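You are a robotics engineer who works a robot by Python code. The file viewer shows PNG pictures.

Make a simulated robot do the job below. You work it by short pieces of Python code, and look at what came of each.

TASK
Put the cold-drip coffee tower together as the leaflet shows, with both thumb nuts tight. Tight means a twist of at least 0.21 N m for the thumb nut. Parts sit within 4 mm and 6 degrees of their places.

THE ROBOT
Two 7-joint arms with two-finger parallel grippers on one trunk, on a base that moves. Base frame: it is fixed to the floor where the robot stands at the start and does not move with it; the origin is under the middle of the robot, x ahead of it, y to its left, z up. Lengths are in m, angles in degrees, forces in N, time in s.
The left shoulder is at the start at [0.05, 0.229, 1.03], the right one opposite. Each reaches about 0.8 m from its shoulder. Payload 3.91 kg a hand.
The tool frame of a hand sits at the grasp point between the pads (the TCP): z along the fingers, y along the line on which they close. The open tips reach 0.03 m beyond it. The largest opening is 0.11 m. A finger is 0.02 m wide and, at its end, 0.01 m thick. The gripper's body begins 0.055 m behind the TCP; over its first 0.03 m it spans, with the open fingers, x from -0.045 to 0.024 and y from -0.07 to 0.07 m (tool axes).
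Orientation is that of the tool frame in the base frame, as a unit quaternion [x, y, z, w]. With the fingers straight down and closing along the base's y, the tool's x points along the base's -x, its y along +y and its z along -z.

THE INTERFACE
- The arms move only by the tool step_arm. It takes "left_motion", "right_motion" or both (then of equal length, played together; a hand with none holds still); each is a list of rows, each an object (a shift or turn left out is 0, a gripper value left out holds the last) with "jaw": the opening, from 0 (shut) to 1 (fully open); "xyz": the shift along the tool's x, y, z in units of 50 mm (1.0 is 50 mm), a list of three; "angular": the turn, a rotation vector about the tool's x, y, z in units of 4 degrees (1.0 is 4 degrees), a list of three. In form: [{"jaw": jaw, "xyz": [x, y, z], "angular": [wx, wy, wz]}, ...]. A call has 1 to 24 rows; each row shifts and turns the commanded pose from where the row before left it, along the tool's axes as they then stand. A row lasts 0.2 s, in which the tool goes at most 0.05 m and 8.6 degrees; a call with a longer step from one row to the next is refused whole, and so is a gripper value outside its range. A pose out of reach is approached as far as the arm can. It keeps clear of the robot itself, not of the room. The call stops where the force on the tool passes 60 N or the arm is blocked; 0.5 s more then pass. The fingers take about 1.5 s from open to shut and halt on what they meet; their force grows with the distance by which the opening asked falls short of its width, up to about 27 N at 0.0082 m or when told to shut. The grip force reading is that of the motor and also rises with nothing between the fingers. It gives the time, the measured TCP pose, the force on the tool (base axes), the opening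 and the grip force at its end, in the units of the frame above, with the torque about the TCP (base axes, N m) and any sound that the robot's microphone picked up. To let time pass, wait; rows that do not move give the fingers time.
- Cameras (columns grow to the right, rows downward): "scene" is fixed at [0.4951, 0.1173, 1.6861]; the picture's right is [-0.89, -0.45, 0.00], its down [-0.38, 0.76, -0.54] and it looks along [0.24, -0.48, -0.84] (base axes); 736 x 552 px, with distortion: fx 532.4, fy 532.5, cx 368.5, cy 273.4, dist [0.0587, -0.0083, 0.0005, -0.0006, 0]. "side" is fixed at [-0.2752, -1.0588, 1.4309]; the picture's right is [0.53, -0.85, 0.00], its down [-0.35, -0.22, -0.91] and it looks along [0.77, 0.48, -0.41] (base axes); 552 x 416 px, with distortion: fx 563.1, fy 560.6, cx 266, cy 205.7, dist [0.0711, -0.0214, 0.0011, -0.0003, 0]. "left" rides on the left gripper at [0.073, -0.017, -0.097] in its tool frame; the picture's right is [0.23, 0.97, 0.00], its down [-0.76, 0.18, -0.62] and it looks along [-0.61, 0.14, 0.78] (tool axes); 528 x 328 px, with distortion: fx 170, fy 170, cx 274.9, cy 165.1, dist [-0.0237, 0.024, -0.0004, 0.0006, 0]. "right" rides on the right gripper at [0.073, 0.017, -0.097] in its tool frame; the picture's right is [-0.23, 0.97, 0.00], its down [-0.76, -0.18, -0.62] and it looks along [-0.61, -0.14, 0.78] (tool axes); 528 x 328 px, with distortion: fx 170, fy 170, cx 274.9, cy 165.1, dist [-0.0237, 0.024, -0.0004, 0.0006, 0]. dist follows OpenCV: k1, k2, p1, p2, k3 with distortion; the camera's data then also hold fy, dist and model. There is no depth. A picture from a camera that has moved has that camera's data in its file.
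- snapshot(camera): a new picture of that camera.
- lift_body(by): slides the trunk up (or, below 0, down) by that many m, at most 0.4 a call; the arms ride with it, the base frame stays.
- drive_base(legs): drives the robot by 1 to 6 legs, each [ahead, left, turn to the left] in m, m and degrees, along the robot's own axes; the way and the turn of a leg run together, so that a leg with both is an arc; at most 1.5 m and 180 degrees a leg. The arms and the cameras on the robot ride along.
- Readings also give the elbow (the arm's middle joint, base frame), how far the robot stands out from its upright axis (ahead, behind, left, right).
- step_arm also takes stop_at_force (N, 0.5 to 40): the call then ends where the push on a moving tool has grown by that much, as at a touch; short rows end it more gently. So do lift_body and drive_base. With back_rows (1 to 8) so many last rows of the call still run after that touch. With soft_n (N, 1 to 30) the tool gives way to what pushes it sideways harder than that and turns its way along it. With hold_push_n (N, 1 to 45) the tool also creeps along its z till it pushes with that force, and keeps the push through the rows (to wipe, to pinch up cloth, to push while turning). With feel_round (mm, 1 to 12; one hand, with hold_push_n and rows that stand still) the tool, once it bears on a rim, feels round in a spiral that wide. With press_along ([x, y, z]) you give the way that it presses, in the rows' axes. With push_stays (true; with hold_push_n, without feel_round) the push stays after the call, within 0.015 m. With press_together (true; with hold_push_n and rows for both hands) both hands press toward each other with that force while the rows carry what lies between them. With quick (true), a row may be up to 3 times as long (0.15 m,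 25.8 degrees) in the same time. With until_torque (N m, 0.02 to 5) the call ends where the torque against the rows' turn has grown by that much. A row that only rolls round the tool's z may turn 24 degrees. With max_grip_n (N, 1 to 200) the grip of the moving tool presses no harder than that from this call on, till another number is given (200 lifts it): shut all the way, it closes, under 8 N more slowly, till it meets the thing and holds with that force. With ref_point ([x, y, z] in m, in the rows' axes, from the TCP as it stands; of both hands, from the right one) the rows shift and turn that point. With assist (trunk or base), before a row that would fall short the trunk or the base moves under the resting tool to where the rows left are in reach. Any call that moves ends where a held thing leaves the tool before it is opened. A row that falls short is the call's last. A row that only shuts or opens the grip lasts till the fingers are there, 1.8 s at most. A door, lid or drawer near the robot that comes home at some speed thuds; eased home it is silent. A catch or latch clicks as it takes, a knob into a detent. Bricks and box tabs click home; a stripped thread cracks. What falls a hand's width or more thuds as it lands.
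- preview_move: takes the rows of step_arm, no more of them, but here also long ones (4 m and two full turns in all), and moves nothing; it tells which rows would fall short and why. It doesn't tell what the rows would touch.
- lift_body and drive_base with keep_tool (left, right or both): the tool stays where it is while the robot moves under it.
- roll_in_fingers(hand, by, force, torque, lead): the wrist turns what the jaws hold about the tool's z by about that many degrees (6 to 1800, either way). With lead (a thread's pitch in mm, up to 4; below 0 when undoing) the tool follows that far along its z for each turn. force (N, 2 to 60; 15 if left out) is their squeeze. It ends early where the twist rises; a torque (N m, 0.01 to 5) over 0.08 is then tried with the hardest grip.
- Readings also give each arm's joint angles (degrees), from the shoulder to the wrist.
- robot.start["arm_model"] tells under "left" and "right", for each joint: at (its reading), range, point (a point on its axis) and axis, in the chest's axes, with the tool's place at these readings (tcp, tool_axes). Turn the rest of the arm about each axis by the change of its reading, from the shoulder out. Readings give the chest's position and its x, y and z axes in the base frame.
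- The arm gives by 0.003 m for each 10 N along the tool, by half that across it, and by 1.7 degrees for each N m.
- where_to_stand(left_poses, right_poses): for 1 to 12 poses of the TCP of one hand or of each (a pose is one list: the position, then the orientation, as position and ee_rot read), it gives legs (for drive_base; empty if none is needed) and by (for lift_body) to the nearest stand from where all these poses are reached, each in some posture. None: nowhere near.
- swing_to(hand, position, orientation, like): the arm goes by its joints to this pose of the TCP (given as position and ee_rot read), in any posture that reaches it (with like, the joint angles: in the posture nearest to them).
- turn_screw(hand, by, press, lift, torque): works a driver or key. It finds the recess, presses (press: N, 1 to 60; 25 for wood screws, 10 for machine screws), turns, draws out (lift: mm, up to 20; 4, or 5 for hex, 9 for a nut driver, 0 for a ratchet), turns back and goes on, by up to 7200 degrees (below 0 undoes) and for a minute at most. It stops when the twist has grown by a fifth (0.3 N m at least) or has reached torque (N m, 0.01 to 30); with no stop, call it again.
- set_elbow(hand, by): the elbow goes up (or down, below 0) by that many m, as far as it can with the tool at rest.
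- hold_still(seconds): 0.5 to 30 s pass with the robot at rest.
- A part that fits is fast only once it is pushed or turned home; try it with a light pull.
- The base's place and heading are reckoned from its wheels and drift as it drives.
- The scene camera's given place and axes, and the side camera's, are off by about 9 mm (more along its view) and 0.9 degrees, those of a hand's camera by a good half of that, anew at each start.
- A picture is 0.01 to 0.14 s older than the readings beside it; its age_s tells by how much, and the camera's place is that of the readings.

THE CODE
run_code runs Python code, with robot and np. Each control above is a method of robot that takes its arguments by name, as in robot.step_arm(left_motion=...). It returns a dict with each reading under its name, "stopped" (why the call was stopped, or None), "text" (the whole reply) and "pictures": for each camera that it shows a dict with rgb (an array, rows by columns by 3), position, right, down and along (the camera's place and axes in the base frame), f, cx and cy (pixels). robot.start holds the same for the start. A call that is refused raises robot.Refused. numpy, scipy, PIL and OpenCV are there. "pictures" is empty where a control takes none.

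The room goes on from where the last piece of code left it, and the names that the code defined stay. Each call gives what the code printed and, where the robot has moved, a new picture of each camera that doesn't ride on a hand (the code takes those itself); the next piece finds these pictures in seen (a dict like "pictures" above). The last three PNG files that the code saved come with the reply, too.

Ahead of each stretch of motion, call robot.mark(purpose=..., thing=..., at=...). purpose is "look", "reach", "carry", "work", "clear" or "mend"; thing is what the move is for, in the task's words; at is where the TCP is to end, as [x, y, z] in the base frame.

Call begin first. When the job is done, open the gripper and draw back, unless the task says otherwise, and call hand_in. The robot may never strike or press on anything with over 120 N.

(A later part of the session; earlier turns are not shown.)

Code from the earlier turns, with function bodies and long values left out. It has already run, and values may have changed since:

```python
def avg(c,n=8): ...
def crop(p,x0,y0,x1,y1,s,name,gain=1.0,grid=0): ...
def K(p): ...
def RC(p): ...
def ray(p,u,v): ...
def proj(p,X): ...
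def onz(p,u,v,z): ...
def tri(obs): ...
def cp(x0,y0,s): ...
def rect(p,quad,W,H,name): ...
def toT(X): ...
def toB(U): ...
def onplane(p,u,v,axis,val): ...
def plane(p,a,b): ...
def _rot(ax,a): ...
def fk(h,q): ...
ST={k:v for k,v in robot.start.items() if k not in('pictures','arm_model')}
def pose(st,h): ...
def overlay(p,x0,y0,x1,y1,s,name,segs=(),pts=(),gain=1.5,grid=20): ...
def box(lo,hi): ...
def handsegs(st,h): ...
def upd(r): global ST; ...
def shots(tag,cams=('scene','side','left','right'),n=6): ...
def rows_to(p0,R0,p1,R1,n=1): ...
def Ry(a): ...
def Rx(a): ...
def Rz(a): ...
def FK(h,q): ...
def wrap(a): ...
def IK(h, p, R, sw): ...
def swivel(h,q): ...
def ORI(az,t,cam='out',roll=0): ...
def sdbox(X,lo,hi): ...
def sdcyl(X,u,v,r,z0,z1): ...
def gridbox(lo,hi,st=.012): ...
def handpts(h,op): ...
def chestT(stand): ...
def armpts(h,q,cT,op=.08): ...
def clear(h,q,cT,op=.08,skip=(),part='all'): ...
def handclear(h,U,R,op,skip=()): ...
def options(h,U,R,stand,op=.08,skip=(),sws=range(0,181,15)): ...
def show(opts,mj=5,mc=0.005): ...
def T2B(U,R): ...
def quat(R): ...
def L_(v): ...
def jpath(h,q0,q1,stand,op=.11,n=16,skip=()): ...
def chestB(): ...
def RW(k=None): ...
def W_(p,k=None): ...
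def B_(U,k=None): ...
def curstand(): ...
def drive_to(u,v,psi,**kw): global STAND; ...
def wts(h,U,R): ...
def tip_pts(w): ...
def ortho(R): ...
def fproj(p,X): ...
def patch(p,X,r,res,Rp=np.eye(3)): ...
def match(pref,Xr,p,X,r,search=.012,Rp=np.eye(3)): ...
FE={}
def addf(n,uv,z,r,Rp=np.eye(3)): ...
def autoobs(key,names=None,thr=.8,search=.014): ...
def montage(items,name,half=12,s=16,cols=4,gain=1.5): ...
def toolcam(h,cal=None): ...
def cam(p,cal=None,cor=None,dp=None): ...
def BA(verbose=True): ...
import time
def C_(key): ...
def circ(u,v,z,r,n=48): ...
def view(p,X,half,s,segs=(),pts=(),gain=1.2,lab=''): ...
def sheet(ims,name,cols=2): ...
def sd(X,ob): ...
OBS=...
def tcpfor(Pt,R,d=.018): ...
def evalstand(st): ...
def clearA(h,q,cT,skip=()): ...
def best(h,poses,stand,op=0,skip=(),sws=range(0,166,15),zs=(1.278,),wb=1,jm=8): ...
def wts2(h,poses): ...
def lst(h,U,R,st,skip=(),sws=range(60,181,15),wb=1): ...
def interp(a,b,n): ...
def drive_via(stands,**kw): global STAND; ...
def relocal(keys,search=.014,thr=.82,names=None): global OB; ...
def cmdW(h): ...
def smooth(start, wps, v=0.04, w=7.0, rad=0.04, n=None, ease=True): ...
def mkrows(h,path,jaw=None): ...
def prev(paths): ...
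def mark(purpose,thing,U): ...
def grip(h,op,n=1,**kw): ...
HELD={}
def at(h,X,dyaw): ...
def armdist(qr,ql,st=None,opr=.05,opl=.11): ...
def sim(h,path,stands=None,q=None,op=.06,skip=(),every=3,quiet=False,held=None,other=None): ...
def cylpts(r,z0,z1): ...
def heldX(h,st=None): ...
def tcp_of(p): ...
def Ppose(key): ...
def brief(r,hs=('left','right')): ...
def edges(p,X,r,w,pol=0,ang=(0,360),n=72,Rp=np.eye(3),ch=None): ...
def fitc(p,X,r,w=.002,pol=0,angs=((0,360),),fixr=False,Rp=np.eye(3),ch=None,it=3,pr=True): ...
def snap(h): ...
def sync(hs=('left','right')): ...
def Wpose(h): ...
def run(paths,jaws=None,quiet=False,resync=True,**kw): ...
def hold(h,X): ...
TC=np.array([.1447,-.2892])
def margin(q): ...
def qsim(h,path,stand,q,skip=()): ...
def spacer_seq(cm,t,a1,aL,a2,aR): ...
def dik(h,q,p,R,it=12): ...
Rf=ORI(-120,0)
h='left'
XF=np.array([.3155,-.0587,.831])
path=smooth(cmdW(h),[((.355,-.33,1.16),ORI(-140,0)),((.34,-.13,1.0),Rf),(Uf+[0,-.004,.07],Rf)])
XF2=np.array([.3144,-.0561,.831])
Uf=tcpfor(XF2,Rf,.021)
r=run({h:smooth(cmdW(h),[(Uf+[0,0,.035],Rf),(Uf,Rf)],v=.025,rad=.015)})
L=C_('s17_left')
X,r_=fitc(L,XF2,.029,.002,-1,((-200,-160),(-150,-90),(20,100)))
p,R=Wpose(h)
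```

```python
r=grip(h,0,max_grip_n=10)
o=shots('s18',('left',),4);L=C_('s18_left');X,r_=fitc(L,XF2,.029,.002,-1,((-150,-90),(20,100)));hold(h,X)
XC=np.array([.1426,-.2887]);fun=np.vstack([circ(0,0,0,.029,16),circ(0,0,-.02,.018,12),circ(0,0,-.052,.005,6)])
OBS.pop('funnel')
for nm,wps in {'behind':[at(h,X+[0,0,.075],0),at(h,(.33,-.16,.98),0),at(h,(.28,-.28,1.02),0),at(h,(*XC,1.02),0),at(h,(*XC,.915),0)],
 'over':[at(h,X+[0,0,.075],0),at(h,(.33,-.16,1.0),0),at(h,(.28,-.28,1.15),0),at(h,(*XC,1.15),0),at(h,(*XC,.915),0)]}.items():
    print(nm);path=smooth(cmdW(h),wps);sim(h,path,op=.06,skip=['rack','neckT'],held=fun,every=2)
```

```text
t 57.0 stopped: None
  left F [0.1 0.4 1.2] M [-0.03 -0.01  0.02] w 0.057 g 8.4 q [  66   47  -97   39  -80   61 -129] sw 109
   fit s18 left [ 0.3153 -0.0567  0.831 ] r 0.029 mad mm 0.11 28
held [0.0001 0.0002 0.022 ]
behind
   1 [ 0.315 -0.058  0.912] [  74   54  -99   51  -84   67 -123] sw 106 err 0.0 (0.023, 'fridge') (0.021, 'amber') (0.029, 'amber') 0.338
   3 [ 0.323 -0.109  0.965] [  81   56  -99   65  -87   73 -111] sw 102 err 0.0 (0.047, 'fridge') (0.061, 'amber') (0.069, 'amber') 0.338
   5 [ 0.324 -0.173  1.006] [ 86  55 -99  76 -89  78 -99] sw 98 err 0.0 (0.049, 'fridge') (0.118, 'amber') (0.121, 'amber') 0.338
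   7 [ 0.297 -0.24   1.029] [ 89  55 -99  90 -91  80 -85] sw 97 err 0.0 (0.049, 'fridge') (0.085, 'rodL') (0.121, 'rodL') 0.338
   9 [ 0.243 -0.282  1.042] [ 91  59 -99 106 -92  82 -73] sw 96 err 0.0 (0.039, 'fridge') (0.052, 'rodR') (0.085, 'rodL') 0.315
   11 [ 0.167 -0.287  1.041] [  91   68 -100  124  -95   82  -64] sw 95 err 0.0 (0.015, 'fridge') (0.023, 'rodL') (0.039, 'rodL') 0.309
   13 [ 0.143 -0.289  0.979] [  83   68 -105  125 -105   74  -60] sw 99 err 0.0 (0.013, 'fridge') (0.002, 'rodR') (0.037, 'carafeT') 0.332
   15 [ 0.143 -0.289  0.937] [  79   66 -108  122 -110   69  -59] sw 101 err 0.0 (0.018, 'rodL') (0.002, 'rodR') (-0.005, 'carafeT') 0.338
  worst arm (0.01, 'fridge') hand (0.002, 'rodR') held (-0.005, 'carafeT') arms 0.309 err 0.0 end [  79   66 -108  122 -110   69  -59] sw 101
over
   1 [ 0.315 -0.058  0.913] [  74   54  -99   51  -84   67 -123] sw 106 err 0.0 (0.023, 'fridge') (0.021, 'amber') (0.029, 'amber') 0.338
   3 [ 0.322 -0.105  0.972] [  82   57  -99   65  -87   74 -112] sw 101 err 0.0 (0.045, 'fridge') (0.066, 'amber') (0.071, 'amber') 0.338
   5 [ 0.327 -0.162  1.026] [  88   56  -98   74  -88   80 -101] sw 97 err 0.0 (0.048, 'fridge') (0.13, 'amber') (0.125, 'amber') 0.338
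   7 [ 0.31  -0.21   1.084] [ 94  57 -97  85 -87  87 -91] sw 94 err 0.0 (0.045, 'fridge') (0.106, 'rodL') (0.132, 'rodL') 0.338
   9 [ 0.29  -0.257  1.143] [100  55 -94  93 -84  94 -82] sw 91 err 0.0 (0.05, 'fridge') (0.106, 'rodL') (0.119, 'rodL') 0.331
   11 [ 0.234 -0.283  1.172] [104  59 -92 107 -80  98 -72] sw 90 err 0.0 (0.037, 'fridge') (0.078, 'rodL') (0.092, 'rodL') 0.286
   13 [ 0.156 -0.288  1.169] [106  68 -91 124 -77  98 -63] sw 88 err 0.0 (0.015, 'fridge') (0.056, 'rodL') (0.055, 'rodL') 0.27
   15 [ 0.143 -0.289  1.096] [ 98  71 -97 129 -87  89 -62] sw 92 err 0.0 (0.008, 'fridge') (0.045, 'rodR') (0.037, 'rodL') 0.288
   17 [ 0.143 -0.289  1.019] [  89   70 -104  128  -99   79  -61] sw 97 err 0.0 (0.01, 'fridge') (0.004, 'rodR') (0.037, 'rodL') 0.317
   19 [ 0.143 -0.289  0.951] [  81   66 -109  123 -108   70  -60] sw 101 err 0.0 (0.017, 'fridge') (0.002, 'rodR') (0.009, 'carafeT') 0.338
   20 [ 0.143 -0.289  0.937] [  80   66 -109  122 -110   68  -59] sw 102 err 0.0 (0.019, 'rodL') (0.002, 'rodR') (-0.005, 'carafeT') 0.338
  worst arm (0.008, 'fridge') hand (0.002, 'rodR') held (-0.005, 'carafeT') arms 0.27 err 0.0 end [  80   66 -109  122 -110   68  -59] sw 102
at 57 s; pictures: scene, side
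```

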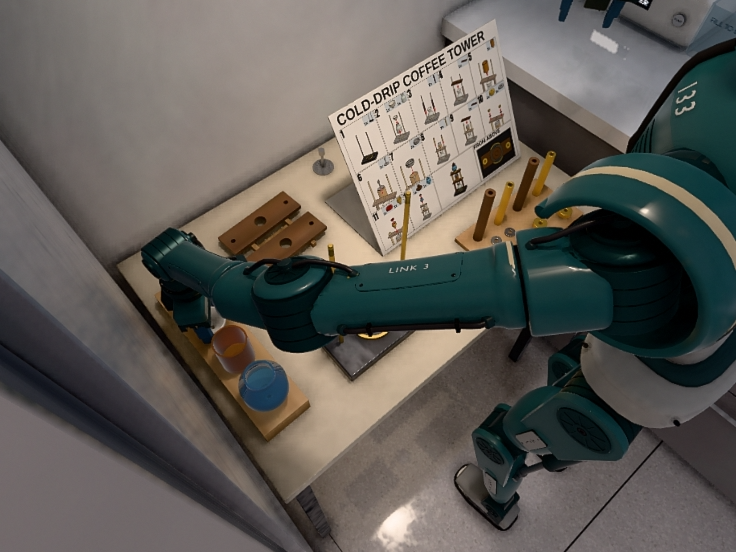

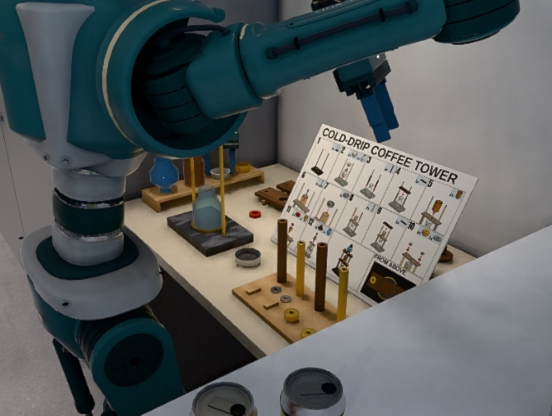

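```python
for dy in(-30,-20,-15,45,55,65): print(dy,handclear(h,*at(h,(*XC,.915),dy),.068,['base','neckT','carafeT'])[:2])
wps=[at(h,X+[0,0,.075],0),at(h,(.33,-.16,1.0),15),at(h,(.28,-.31,1.16),45),at(h,(.19,-.335,1.175),55)]
path=smooth(cmdW(h),wps);q=sim(h,path,op=.06,skip=['rack','neckT'],held=fun,every=3)
s0=np.array(curstand());W=np.array([-.38,-.41,10,s0[3]]);sts=[s0+(W-s0)*t for t in np.linspace(.1,1,10)]
q=sim(h,[path[-1]]*10,sts,q,op=.06,held=fun,every=2)
q=sim(h,smooth(path[-1],[at(h,(*XC,1.16),55),at(h,(*XC,.915),55)]),W,q,op=.06,held=fun,skip=['neckT','carafeT'],every=2)
for W_c in[W,(-.39,-.38,8,1.278)]:
    w=spacer_seq('in',60,5,15,0,25);pth=smooth(w[0],w[1:],rad=0);cT=chestT(W_c)
    for sw in(60,90):
        for q in IK('right',cT[1].T@(w[0][0]-cT[0]),cT[1].T@w[0][1],sw):
            if q[5]<0 and q[1]<90: print(sw,q.round(),qsim('right',pth,W_c,q,['br1','br2']))
```

```text
-30 [(0.006, 'rodR'), (0.011, 'rodL')]
-20 [(0.016, 'rodR'), (0.019, 'rodL')]
-15 [(0.018, 'rodR'), (0.019, 'rodL')]
45 [(0.012, 'rodR'), (0.017, 'rodL')]
55 [(0.016, 'rodL'), (0.02, 'rodR')]
65 [(0.019, 'rodL'), (0.02, 'rodR')]
   2 [ 0.318 -0.076  0.946] [  78   56  -99   59  -86   70 -115] sw 104 err 0.0 (0.041, 'fridge') (0.036, 'amber') (0.048, 'amber') 0.338
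   5 [ 0.328 -0.161  1.024] [ 88  56 -98  74 -88  80 -86] sw 98 err 0.0 (0.048, 'fridge') (0.125, 'rodL') (0.124, 'amber') 0.338
   8 [ 0.304 -0.238  1.106] [ 97  55 -96  89 -86  89 -56] sw 93 err 0.0 (0.05, 'fridge') (0.111, 'rodL') (0.128, 'rodL') 0.338
   11 [ 0.266 -0.312  1.183] [105  51 -92  99 -79  97 -25] sw 91 err 0.0 (0.063, 'fridge') (0.101, 'rodR') (0.114, 'rodR') 0.289
   14 [ 0.19  -0.335  1.197] [109  56 -91 116 -74  98  -4] sw 91 err 0.0 (0.047, 'fridge') (0.067, 'rodR') (0.049, 'rodR') 0.251
  worst arm (0.021, 'fridge') hand (0.017, 'amber') held (0.028, 'amber') arms 0.251 err 0.0 end [109  56 -91 116 -74  98  -4] sw 91
   1 [ 0.19  -0.335  1.197] [107  45 -92 105 -75  97  -6] sw 93 err 0.0 (0.047, 'fridge') (0.067, 'rodR') (0.049, 'rodR') 0.22
   3 [ 0.19  -0.335  1.197] [106  33 -92  93 -76  96  -9] sw 95 err 0.0 (0.054, 'fridge') (0.067, 'rodR') (0.049, 'rodR') 0.197
   5 [ 0.19  -0.335  1.197] [105  22 -92  79 -77  96 -13] sw 96 err 0.0 (0.067, 'fridge') (0.067, 'rodR') (0.049, 'rodR') 0.174
   7 [ 0.19  -0.335  1.197] [104   9 -93  62 -78  96 -20] sw 97 err 0.0 (0.09, 'fridge') (0.067, 'rodR') (0.049, 'rodR') 0.148
   9 [ 0.19  -0.335  1.197] [103  -8 -93  36 -78  97 -31] sw 99 err 0.0 (0.113, 'self') (0.067, 'rodR') (0.049, 'rodR') 0.129
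  worst arm (0.046, 'fridge') hand (0.067, 'rodR') held (0.049, 'rodR') arms 0.129 err 0.0 end [103  -8 -93  36 -78  97 -31] sw 99
   1 [ 0.153 -0.298  1.182] [103   7 -93  61 -78  95 -21] sw 98 err 0.0 (0.06, 'fridge') (0.065, 'rodR') (0.054, 'rodR') 0.139
   3 [ 0.143 -0.288  1.117] [ 97  11 -96  69 -82  88 -18] sw 98 err 0.0 (0.04, 'fridge') (0.048, 'rodL') (0.038, 'rodL') 0.148
   5 [ 0.143 -0.288  1.046] [ 91  11 -99  68 -86  82 -18] sw 98 err 0.0 (0.041, 'fridge') (0.019, 'rodL') (0.038, 'rodL') 0.146
   7 [ 0.143 -0.288  0.976] [  84    9 -103   65  -89   75  -19] sw 99 err 0.0 (0.027, 'rodL') (0.016, 'rodL') (0.038, 'rodL') 0.159
   9 [ 0.143 -0.288  0.937] [  80    8 -104   61  -91   72  -20] sw 99 err 0.0 (0.018, 'rodL') (0.016, 'rodL') (0.038, 'rodL') 0.173
  worst arm (0.018, 'rodL') hand (0.016, 'rodL') held (0.038, 'rodL') arms 0.132 err 0.0 end [  80    8 -104   61  -91   72  -20] sw 99
60 [ -4.  49. -37. 123. -22. -57.  72.] {'clear': (0.063, 'can1'), 'jm': 3, 'err': 0.0, 'step': 11, 'tot': 1399, 'm6': 44, 'q': [36, 25, -73, 94, -14, -52, 72]}
90 [ 37.  62. -86. 123. -21. -67. 101.] {'clear': (0.07, 'rodL'), 'jm': 7, 'err': 0.0, 'step': 11, 'tot': 1309, 'm6': 50, 'q': [60, 26, -104, 94, -10, -57, 99]}
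60 [ -6.  48. -30. 121. -17. -50.  66.] {'clear': (0.07, 'rodL'), 'jm': 6, 'err': 0.0, 'step': 11, 'tot': 1405, 'm6': 37, 'q': [35, 27, -71, 94, -12, -48, 69]}
90 [ 31.  64. -77. 121. -21. -59.  97.] {'clear': (0.07, 'rodL'), 'jm': 7, 'err': 0.0, 'step': 11, 'tot': 1304, 'm6': 42, 'q': [55, 29, -97, 94, -11, -51, 92]}
at 57 s; pictures: none, as the robot has not moved
```

```python
wps=[at(h,X+[0,0,.08],0),at(h,(.33,-.16,1.0),15),at(h,(.28,-.31,1.16),48),at(h,(.18,-.33,1.175),60)]
path=smooth(cmdW(h),wps);mark('carry','funnel',at(h,(*XC,.915),60)[0])
r=run({h:path})
o=shots('s19',('left',),4)
if not r['stopped'] and ST['left_gripper_width']>.05:
    r=drive_via([(-.375,-.41,10)],keep_tool='left');brief(r)
    o=shots('s20');relocal(['s20_left','s20_right'],search=.02);sync();print(np.round(curstand(),4))
    crop(o['left'],0,0,528,328,2.5,'a.png',1.2,40)
```

```text
left at [ 0.181  -0.3306  1.1977] track err mm [ 1.  -0.9  0.6] deg [-0.07 -0.33  0.17]
t 60.4 stopped: None
  left F [ 0.1 -0.2 -0.6] M [-0.03 -0.01  0.  ] w 0.057 g 8.0 q [110  58 -92 119 -74  98   2] sw 91
stand 6 [-0.3759 -0.4103  9.8598  1.2776]
t 65.9 stopped: None
  left F [-0.5 -0.4  0.5] M [0.01 0.04 0.02] w 0.057 g 8.1 q [103  -2 -93  46 -78  96 -21] sw 99
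  right F [-0.1  0.3 -0.3] M [ 0.   -0.03  0.  ] w 0.0577 g 0.1 q [ 117   45 -104  125  -90  101  133] sw 104
stand 6 cor mm/deg [ 4.38 -3.64 -0.62] +- [0.76 0.73 0.1 ] {'s20_left': (1, 0.08), 's20_right': (17, 0.1)}
[-0.374  -0.4082  9.9361  1.2776]
at 66 s; pictures: scene, side, a.png
```

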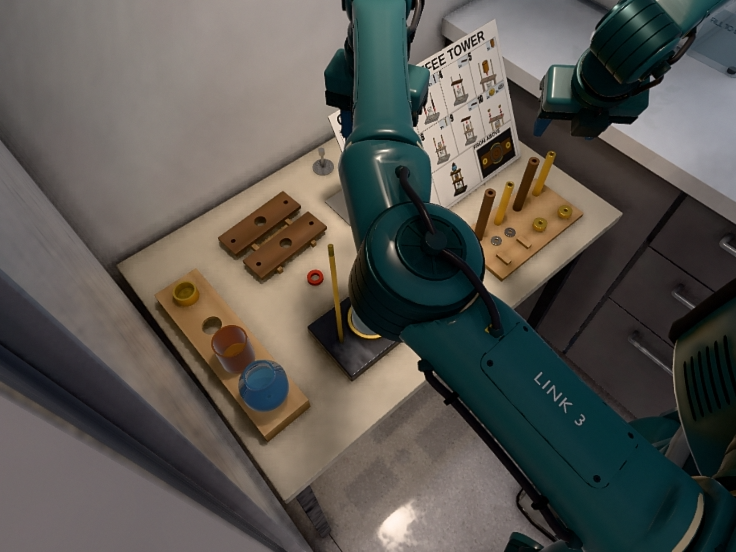

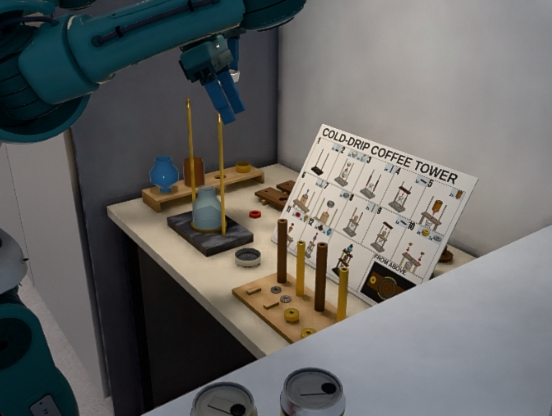

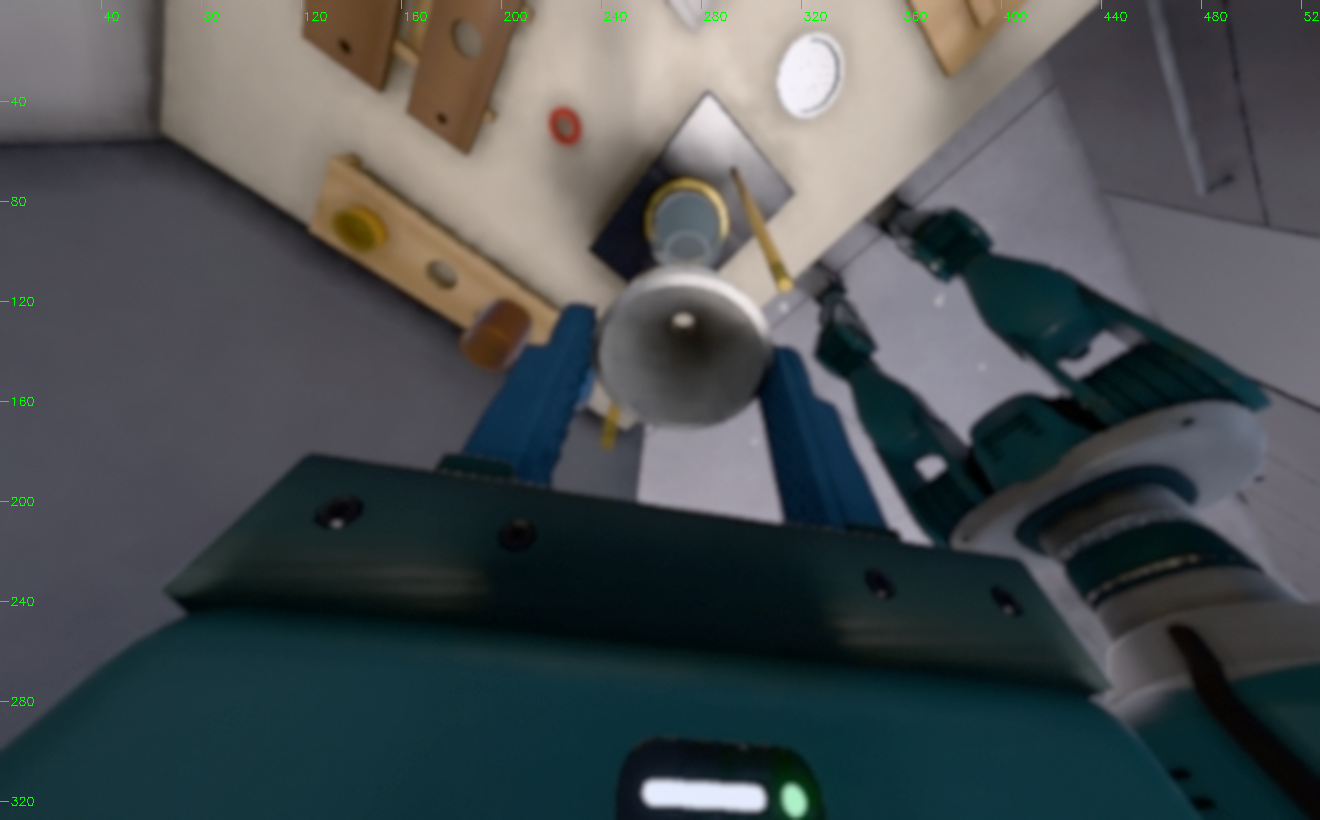

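```python
def heldP(h,key): p,R=Ppose(key);return p+R@HELD[h][0],R@HELD[h][1].T
ims=[]
for k in('s18','s19','s20'):
    X_,Rr=heldP('left',k+'_left');ims.append(view(C_(k+'_left'),X_,45,7,[circ(0,0,0,.029)@Rr.T+X_],gain=1.3))
X_,Rr=heldP('left','s20_left');sg=[circ(0,0,0,.029)@Rr.T+X_,np.array([[0,0,0],[0,0,-.05]])@Rr.T+X_]
ims.append(view(C_('s20_side'),X_,22,14,sg));sheet(ims,'a.png')
crop(o['right'],0,0,528,328,2.5,'b.png',1.2,40)
```

```text
at 66 s; pictures: a.png, b.png
```

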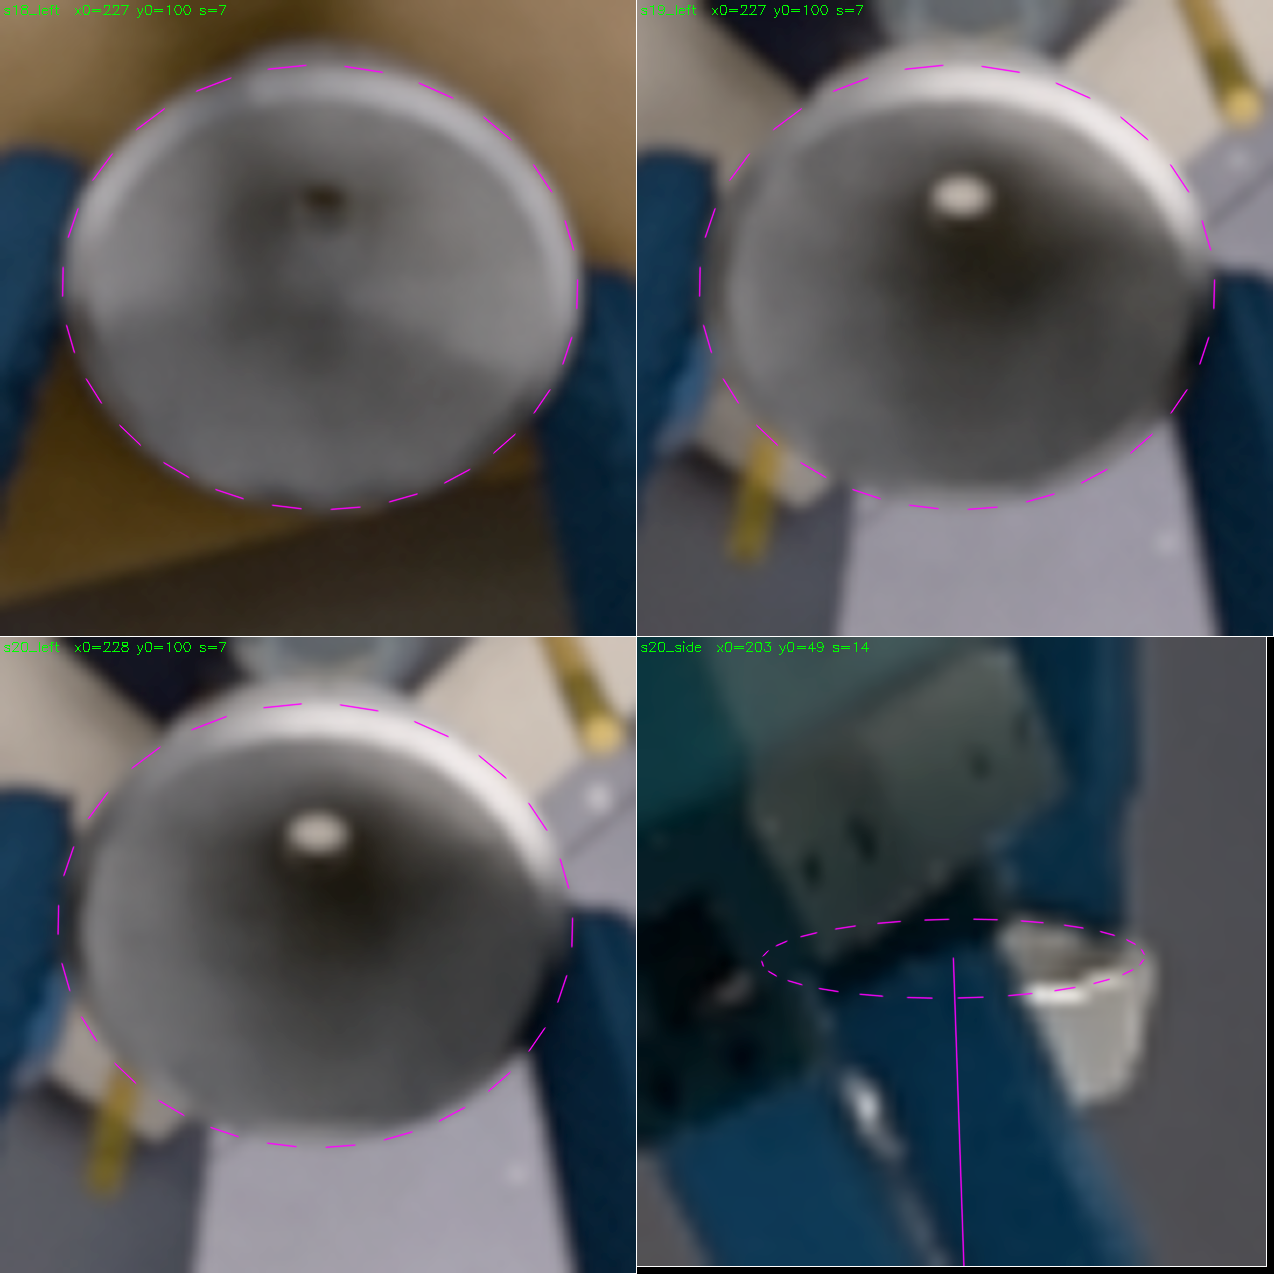

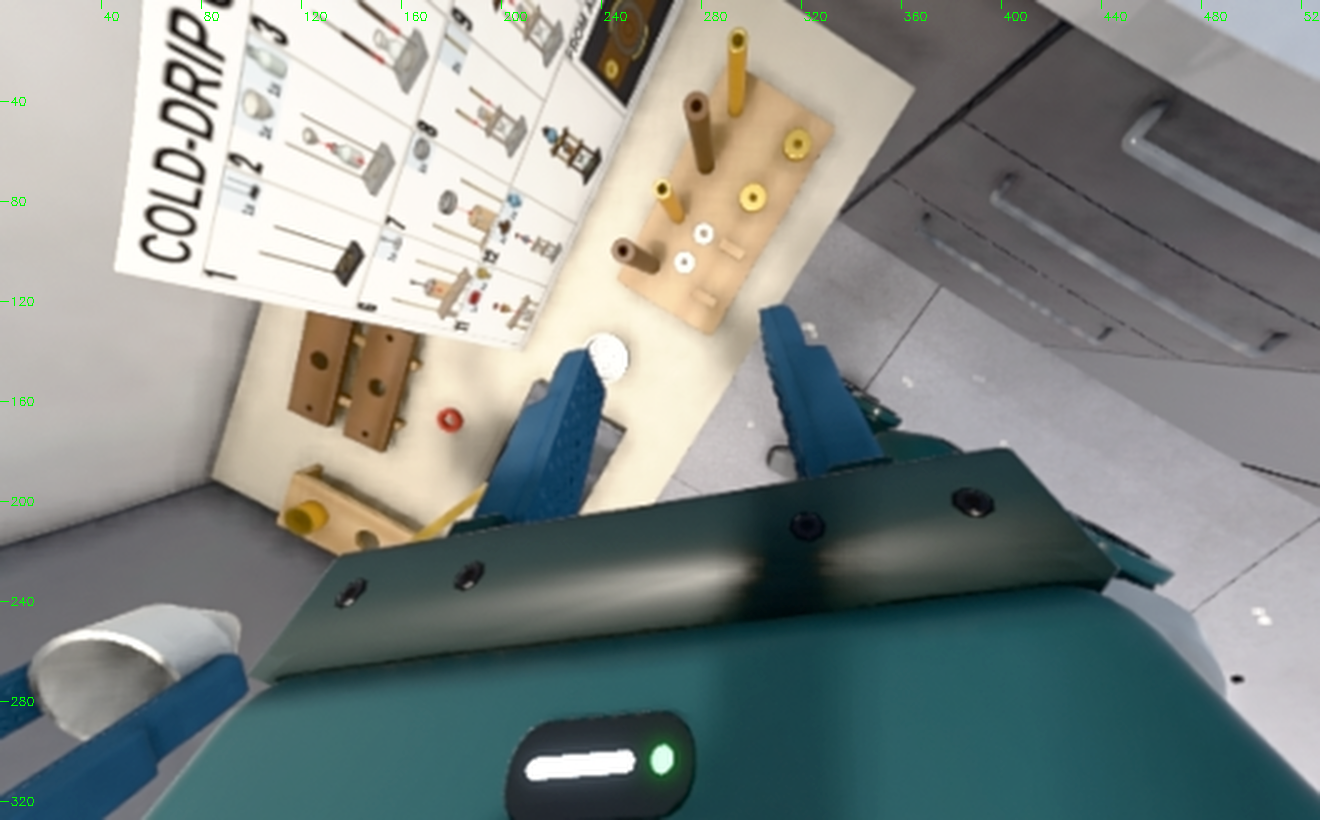

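```python
path=smooth(cmdW(h),[at(h,(*XC,1.15),60),at(h,(*XC,.955),60)],v=.035);q=sim(h,path+[at(h,(*XC,.915),60)],op=.06,skip=['neckT','carafeT'],quiet=True)
mark('carry','funnel',at(h,(*XC,.92),60)[0])
r=run({h:path})
o=shots('s21',('left','side','right'),4);X_,Rr=heldP('left','s21_left');print(X_)
sg=[circ(0,0,0,.029)@Rr.T+X_,circ(*XC,.898,.021),circ(*TC,.809,.0435)]
sheet([view(C_('s21_left'),X_+[0,0,-.04],62,5,sg),view(C_('s21_side'),X_+[0,0,-.04],26,12,sg)],'a.png')
```

```text
worst arm (0.018, 'rodL') hand (0.017, 'rodL') held (9, '') arms 0.126 err 0.0 end [  81    8 -105   63  -91   72  -14] sw 99
left at [ 0.141  -0.2887  0.9778] track err mm [-1.7 -0.2  0.7] deg [ 0.05 -0.15 -0.05]
t 68.0 stopped: None
  left F [ 0.6 -0.2 -0.1] M [-0.04 -0.02  0.02] w 0.057 g 8.5 q [  84   10 -102   67  -90   75  -12] sw 98
[ 0.141  -0.2889  0.9557]
at 68 s; pictures: scene, side, a.png
```

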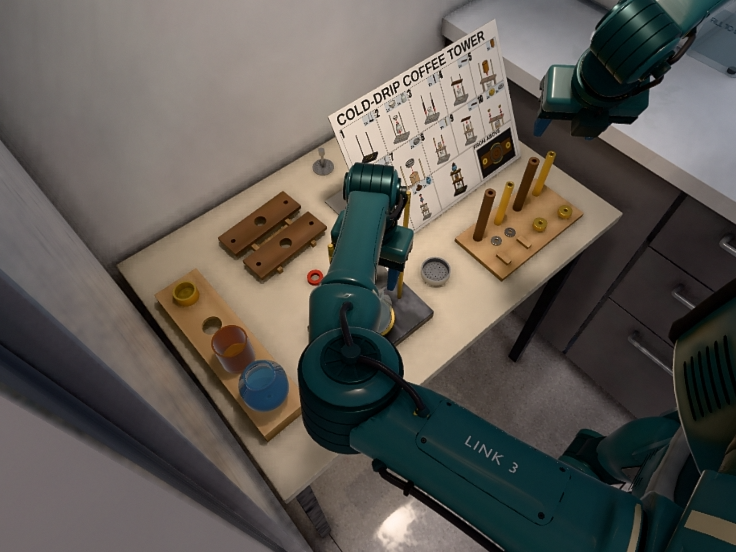

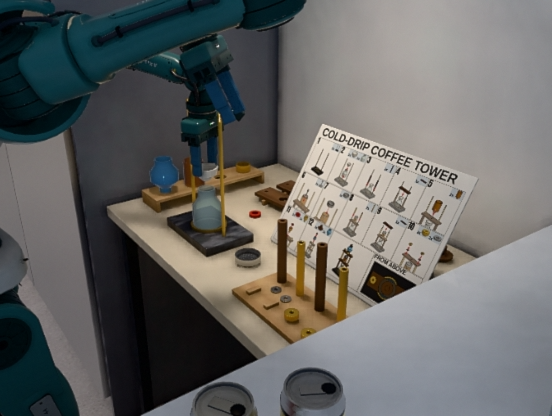

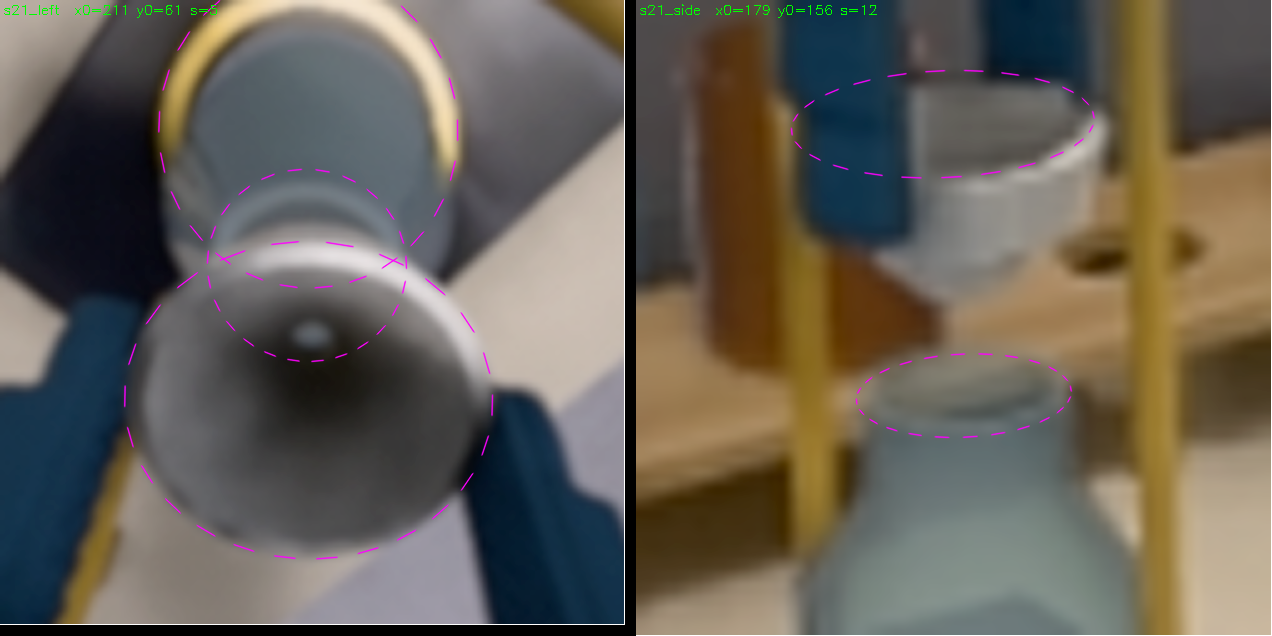

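```python
L=C_('s21_left')
a1=fitc(L,(*TC,.809),.0435,.003,-1,((-150,30),),fixr=False);a2=fitc(L,(*TC,.809),.0375,.003,1,((-130,10),))
a3=fitc(L,(XC[0]-.001,XC[1]+.002,.898),.021,.0015,-1,((-120,0),),fixr=True)
L=C_('s20_left');fitc(L,(*TC,.809),.0435,.003,-1,((-150,30),));fitc(L,(*XC,.898),.021,.003,-1,((-170,50),))
montage([(L,fproj(L,FE[n]['X'])[0],n) for n in('rodL top','rodR top','basec3','basecorner')],'a.png',half=10,gain=1.2)
```

```text
fit s21 left [ 0.1428 -0.2873  0.809 ] r 0.0439 mad mm 0.07 36
   fit s21 left [ 0.1431 -0.2879  0.809 ] r 0.0371 mad mm 0.05 28
   fit s21 left [ 0.1408 -0.2869  0.898 ] r 0.021 mad mm 0.2 24
   fit s20 left [ 0.1452 -0.2876  0.809 ] r 0.0447 mad mm 0.15 36
   fit s20 left [ 0.1426 -0.2863  0.898 ] r 0.0232 mad mm 0.23 43
at 68 s; pictures: a.png
```

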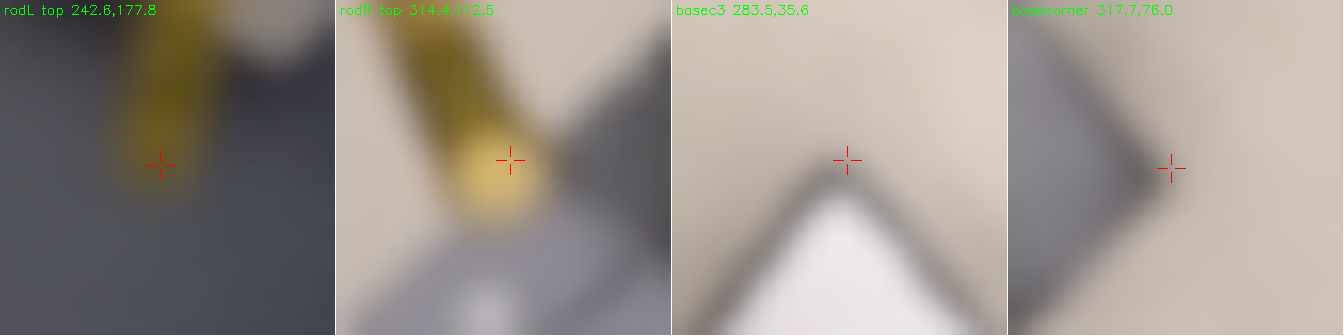

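```python
XC2=np.array([.1408,-.2869])
path=smooth(cmdW(h),[at(h,(*XC2,.945),60),at(h,(*XC2,.905),60)],v=.005,rad=0,ease=False)
r=run({h:path},stop_at_force=2.5);print(heldX(h)[0],clearA(h,ST[h+'_joint angles'],chestT(curstand())))
o=shots('s22',('left','side'),4);X_,Rr=heldP('left','s22_left')
sg=[circ(0,0,0,.029)@Rr.T+X_,circ(*XC,.898,.021)]
sheet([view(C_('s22_left'),X_+[0,0,-.02],62,5,sg),view(C_('s22_side'),X_+[0,0,-.02],26,12,sg)],'a.png')
```

```text
left at [ 0.1409 -0.2865  0.939 ] track err mm [ 0.1  0.1 12. ] deg [ 0.09 -0.09  0.02]
t 70.5 stopped: stopped in row 10 (left hand): the force on the tool changed by as much as was asked; the commanded pose now lies on the row's line, as far along as the tool got
  left F [0.1 0.  0.6] M [-0.02  0.    0.05] w 0.057 g 7.9 q [  80    9 -104   64  -92   72  -14] sw 98
  > stopped in row 10 (left hand): the force on the tool changed by as much as was asked; the commanded pose now lies on the row's line, as far along as the tool got
[ 0.1409 -0.2867  0.917 ] (0.017, 'rodL')
at 71 s; pictures: scene, side, a.png
```

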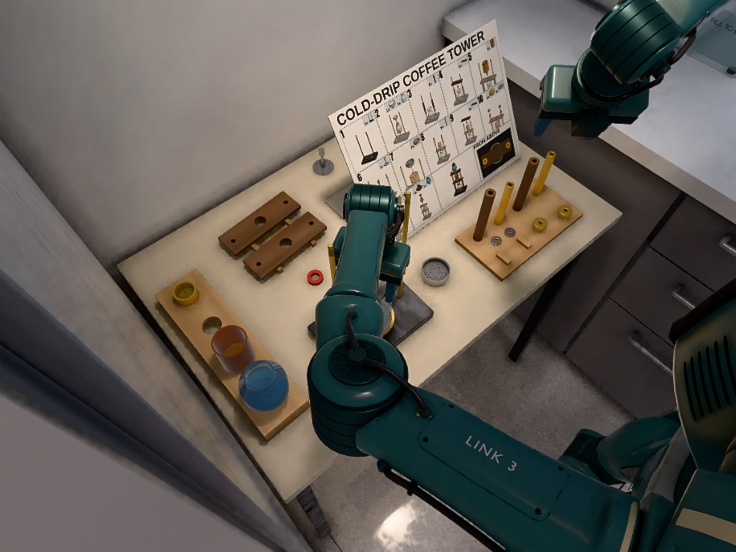

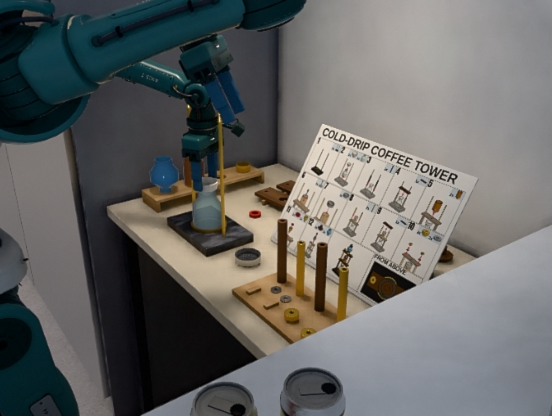

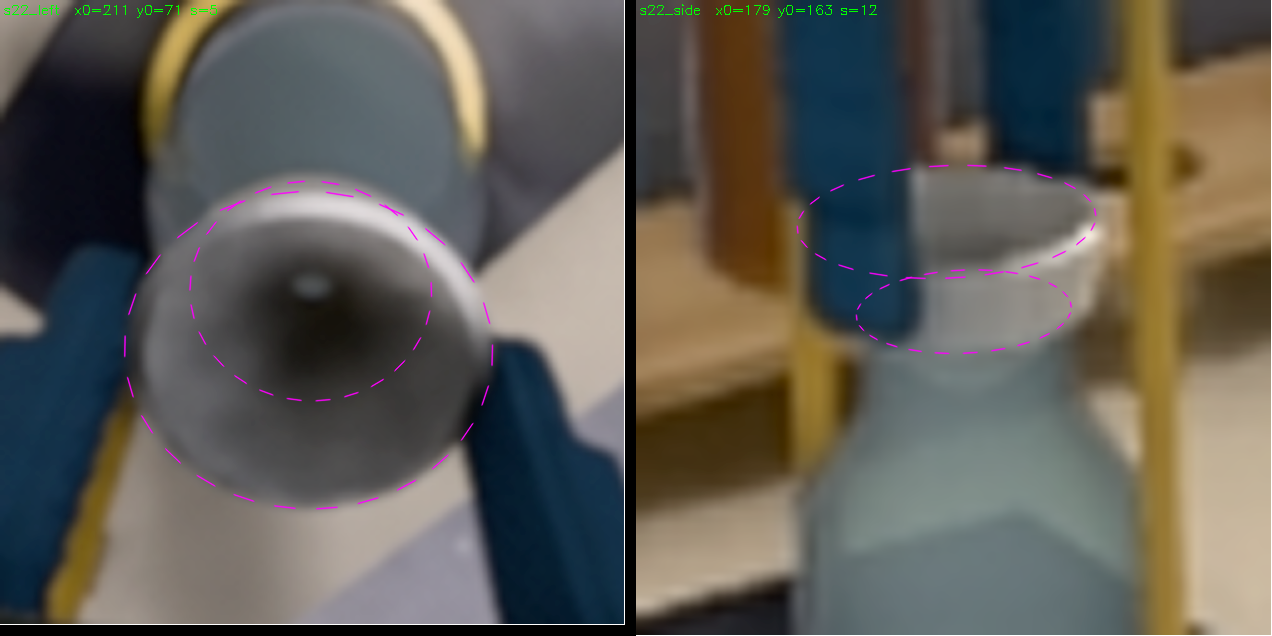

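```python
OBS['funnelT']=('c',*XC,.029,.89,.918)
SH1=(FE['h1L']['X']+FE['h1R']['X'])/2;d=FE['h1L']['X']-FE['h1R']['X'];SA=np.degrees(np.arctan2(d[1],d[0]));SH2=SH1+FE['h2R']['X']-FE['h1R']['X'];print(SH1,SH2,SA)
def shelfpose(C,ang,side,alpha,off):
    # side=+1: camera toward the shelf's +end (azimuth ang)
    az=ang if side>0 else ang-180;R=ORI(az,alpha);P_=np.array(C)+off*np.array([np.cos(np.radians(az)),np.sin(np.radians(az)),0])+[0,0,-.007]
    return tcpfor(P_,R,.023),R
def ulim(psi): a=np.radians(abs(psi));return -max(.195,.16*np.cos(a)+.22*np.sin(a)+.005)
t0=time.time()
for nm,Cc,al,off in(('sh1',SH1,20,.03),('sh2',SH2,0,0)):
    res=[]
    for hh,psis,vcs in(('left',(-45,-30,-15,0),(-.3,-.38,-.46,-.54)),('right',(15,30,45,60),(-.22,-.3,-.38,-.46))):
        for psi in psis:
            for vc in vcs:
                for side in(1,-1):
                    U,R=shelfpose(Cc,SA,side,al,off)
                    b=best(hh,[(U,R)],(ulim(psi),vc,psi),0,['sh1','sh2'],sws=range(15,166,15),zs=(1.278,1.18),wb=1)
                    if b[0]>0: res.append((b[0],hh,psi,vc,side,b[1:]))
    res.sort(reverse=True);print(nm)
    for hh in('left','right'):
        for x in [x for x in res if x[1]==hh][:9]: print('  ',x)
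print(time.time()-t0)
```

```text
[ 0.3872 -0.2689  0.8003] [ 0.4671 -0.2617  0.7997] 95.82070796035617
sh1
   (0.089, 'left', -45, -0.38, -1, ('fridge', 1.278, 135, [[67, 68, -121, 63, -38, 31, -78]]))
   (0.082, 'left', -30, -0.38, -1, ('fridge', 1.278, 135, [[76, 46, -131, 56, -35, 33, -75]]))
   (0.079, 'left', -15, -0.38, -1, ('fridge', 1.278, 135, [[77, 25, -136, 49, -33, 35, -74]]))
   (0.075, 'left', -45, -0.46, -1, ('rodL', 1.278, 150, [[73, 71, -138, 59, -12, 34, -101]]))
   (0.061, 'left', -30, -0.46, -1, ('rodL', 1.18, 120, [[86, 67, -123, 72, -56, 45, -67]]))
   (0.059, 'left', 0, -0.38, -1, ('rodL', 1.18, 135, [[90, 10, -138, 52, -33, 44, -68]]))
   (0.059, 'left', -15, -0.46, -1, ('fridge', 1.18, 120, [[87, 47, -124, 69, -56, 45, -65]]))
   (0.059, 'left', -45, -0.3, -1, ('fridge', 1.278, 135, [[74, 59, -129, 62, -39, 28, -67]]))
   (0.058, 'left', -15, -0.3, -1, ('fridge', 1.278, 135, [[76, 14, -137, 42, -32, 36, -68]]))
   (0.091, 'right', 60, -0.3, -1, ('rodR', 1.278, 135, [[73, 62, -127, 64, -85, 56, 149]]))
   (0.088, 'right', 60, -0.22, -1, ('rodR', 1.278, 135, [[66, 74, -120, 70, -92, 54, 147]]))
   (0.079, 'right', 60, -0.38, -1, ('rodR', 1.278, 135, [[73, 49, -128, 52, -77, 60, 148]]))
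   (0.069, 'right', 60, -0.46, -1, ('rodR', 1.18, 135, [[90, 43, -138, 53, -69, 70, 149]]))
   (0.066, 'right', 45, -0.22, -1, ('rodR', 1.278, 135, [[75, 49, -131, 58, -84, 56, 142]]))
   (0.055, 'right', 45, -0.38, -1, ('rodR', 1.18, 105, [[76, 37, -103, 50, -97, 83, 146]]))
   (0.054, 'right', 45, -0.3, -1, ('rodR', 1.278, 135, [[74, 37, -131, 47, -77, 60, 142]]))
   (0.038, 'right', 30, -0.22, -1, ('rodR', 1.18, 120, [[86, 37, -123, 63, -90, 73, 143]]))
   (0.037, 'right', 30, -0.3, -1, ('rodR', 1.18, 90, [[70, 27, -89, 50, -112, 88, 140]]))
sh2
   (0.046, 'left', -45, -0.3, 1, ('rodL', 1.18, 135, [[88, 51, -136, 46, -53, 57, 124]]))
   (0.046, 'left', -45, -0.3, -1, ('rodL', 1.18, 135, [[88, 51, -136, 46, -53, 57, -56]]))
   (0.03, 'left', -45, -0.38, 1, ('rodL', 1.18, 135, [[90, 61, -138, 49, -55, 56, 118]]))
   (0.03, 'left', -45, -0.38, -1, ('rodL', 1.18, 135, [[90, 61, -138, 49, -55, 56, -62]]))
   (0.025, 'left', -30, -0.3, 1, ('rodL', 1.18, 105, [[75, 28, -101, 25, -79, 70, 122]]))
   (0.025, 'left', -30, -0.3, -1, ('rodL', 1.18, 105, [[75, 28, -101, 25, -79, 70, -58]]))
   (0.021, 'left', -30, -0.38, 1, ('rodL', 1.18, 135, [[85, 37, -134, 37, -51, 60, 116]]))
   (0.021, 'left', -30, -0.38, -1, ('rodL', 1.18, 135, [[85, 37, -134, 37, -51, 60, -64]]))
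   (0.017, 'left', -45, -0.46, 1, ('rodL', 1.18, 135, [[88, 69, -136, 47, -54, 57, 108]]))
   (0.067, 'right', 60, -0.22, 1, ('wall', 1.278, 150, [[65, 64, -131, 40, -38, 46, -79]]))
   (0.067, 'right', 60, -0.22, -1, ('wall', 1.278, 150, [[65, 64, -131, 40, -38, 46, 101]]))
   (0.065, 'right', 60, -0.3, 1, ('wall', 1.278, 150, [[67, 54, -134, 33, -36, 49, -73]]))
   (0.065, 'right', 60, -0.3, -1, ('wall', 1.278, 150, [[67, 54, -134, 33, -36, 49, 107]]))
   (0.038, 'right', 60, -0.38, 1, ('leaflet', 1.18, 135, [[87, 55, -135, 45, -53, 57, -57]]))
   (0.038, 'right', 60, -0.38, -1, ('leaflet', 1.18, 135, [[87, 55, -135, 45, -53, 57, 123]]))
   (0.025, 'right', 45, -0.3, 1, ('rodR', 1.18, 135, [[84, 40, -133, 35, -51, 61, -65]]))
   (0.025, 'right', 45, -0.3, -1, ('rodR', 1.18, 135, [[84, 40, -133, 35, -51, 61, 115]]))
   (0.023, 'right', 45, -0.22, 1, ('rodR', 1.18, 135, [[88, 52, -136, 46, -54, 57, -67]]))
4.84475302696228
at 71 s; pictures: none, as the robot has not moved
```

```python
st=curstand();cT=chestT(st);p,R=cmdW('left');h='left'
def with_sw(h,U,R,sw,qref,st=None):
    cT=chestT(curstand() if st is None else st);c=IK(h,cT[1].T@(U-cT[0]),cT[1].T@R,sw);return min(c,key=lambda q:np.abs(q-qref).sum()) if c else None
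up=(p+[0,0,.125],R)
q0=sim(h,smooth((p,R),[up]),op=.07,skip=['neckT','carafeT','funnelT'],quiet=True)
for sw in(98,75,60):
    q=with_sw(h,*up,sw,q0);print(sw,q.round(),FK(h,q)['E'][2]-FK(h,q0)['E'][2])
    path=smooth(up,[((.04,-.26,1.05),ORI(-50,10)),((-.08,-.16,1.0),ORI(-25,25)),((-.17,-.06,.97),ORI(0,20))]);sim(h,path,q=q,op=.07,every=2)
```

```text
worst arm (0.025, 'rodL') hand (0.016, 'rodL') held (9, '') arms 0.141 err 0.0 end [ 92  12 -98  72 -86  83 -11] sw 98
98 [ 93.  12. -99.  72. -85.  83. -11.] 0.0012407104201213656
   1 [ 0.083 -0.271  1.056] [ 92  25 -99  94 -89  76   5] sw 97 err 0.0 (-0.007, 'fridge') (0.02, 'rodL')  0.157
   3 [ 0.015 -0.239  1.04 ] [  91   41 -101  117 -100   68   23] sw 97 err 0.0 (0.015, 'fridge') (0.077, 'rodL')  0.191
   5 [-0.041 -0.193  1.016] [  87   57 -105  133 -117   62   39] sw 96 err 0.0 (0.062, 'fridge') (0.111, 'rodL')  0.265
   7 [-0.095 -0.143  0.995] [  80   74 -109  143 -134   58   49] sw 98 err 0.0 (0.105, 'self') (0.109, 'fridge')  0.338
   9 [-0.144 -0.089  0.979] [  77   87 -113  143 -137   55   52] sw 104 err 0.0149 (0.111, 'fridge') (0.086, 'fridge')  0.338
   11 [-0.17 -0.06  0.97] [  75   95 -115  143 -139   53   53] sw 108 err 0.0159 (0.121, 'fridge') (0.063, 'fridge')  0.338
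  worst arm (-0.007, 'fridge') hand (0.02, 'rodL') held (9, '') arms 0.144 err 0.0161 end [  75   95 -115  143 -139   53   53] sw 108
75 [  79.   12.  -77.   72. -104.   97.  -12.] -0.06324247922843768
   1 [ 0.083 -0.271  1.056] [  74   24  -75   94 -105   94    3] sw 74 err 0.0 (-0.001, 'fridge') (0.02, 'rodL')  0.157
   3 [ 0.015 -0.239  1.04 ] [  66   40  -73  117 -110   87   18] sw 74 err 0.0 (0.026, 'fridge') (0.077, 'rodL')  0.191
   5 [-0.041 -0.193  1.016] [  57   57  -72  133 -121   77   30] sw 78 err 0.0 (0.075, 'fridge') (0.111, 'rodL')  0.265
   7 [-0.095 -0.143  0.995] [  46   74  -73  143 -133   65   42] sw 89 err 0.0 (0.104, 'self') (0.109, 'fridge')  0.338
   9 [-0.144 -0.089  0.979] [  40   87  -75  143 -137   56   50] sw 102 err 0.0149 (0.111, 'fridge') (0.086, 'fridge')  0.338
   11 [-0.17 -0.06  0.97] [  37   94  -78  143 -140   51   56] sw 111 err 0.0159 (0.121, 'fridge') (0.063, 'fridge')  0.338
  worst arm (-0.001, 'fridge') hand (0.02, 'rodL') held (9, '') arms 0.143 err 0.0161 end [  37   94  -78  143 -140   51   56] sw 111
60 [  71.    9.  -63.   72. -116.  105.  -15.] -0.10231892183700349
   1 [ 0.083 -0.271  1.056] [  64   20  -61   94 -115  103   -1] sw 60 err 0.0 (0.014, 'fridge') (0.02, 'rodL')  0.157
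   3 [ 0.015 -0.239  1.04 ] [  54   35  -58  117 -117   97   13] sw 61 err 0.0 (0.042, 'fridge') (0.077, 'rodL')  0.191
   5 [-0.041 -0.193  1.016] [  40   52  -54  133 -124   86   24] sw 66 err 0.0 (0.086, 'fridge') (0.111, 'rodL')  0.265
   7 [-0.095 -0.143  0.995] [  25   71  -50  143 -133   70   37] sw 81 err 0.0 (0.103, 'self') (0.109, 'fridge')  0.338
   9 [-0.144 -0.089  0.979] [  15   87  -50  143 -136   57   49] sw 100 err 0.0149 (0.111, 'fridge') (0.086, 'fridge')  0.338
   11 [-0.17 -0.06  0.97] [  11   95  -53  143 -141   49   59] sw 114 err 0.0159 (0.121, 'fridge') (0.063, 'fridge')  0.338
  worst arm (0.014, 'fridge') hand (0.02, 'rodL') held (9, '') arms 0.143 err 0.0161 end [  11   95  -53  143 -141   49   59] sw 114
at 71 s; pictures: none, as the robot has not moved
```

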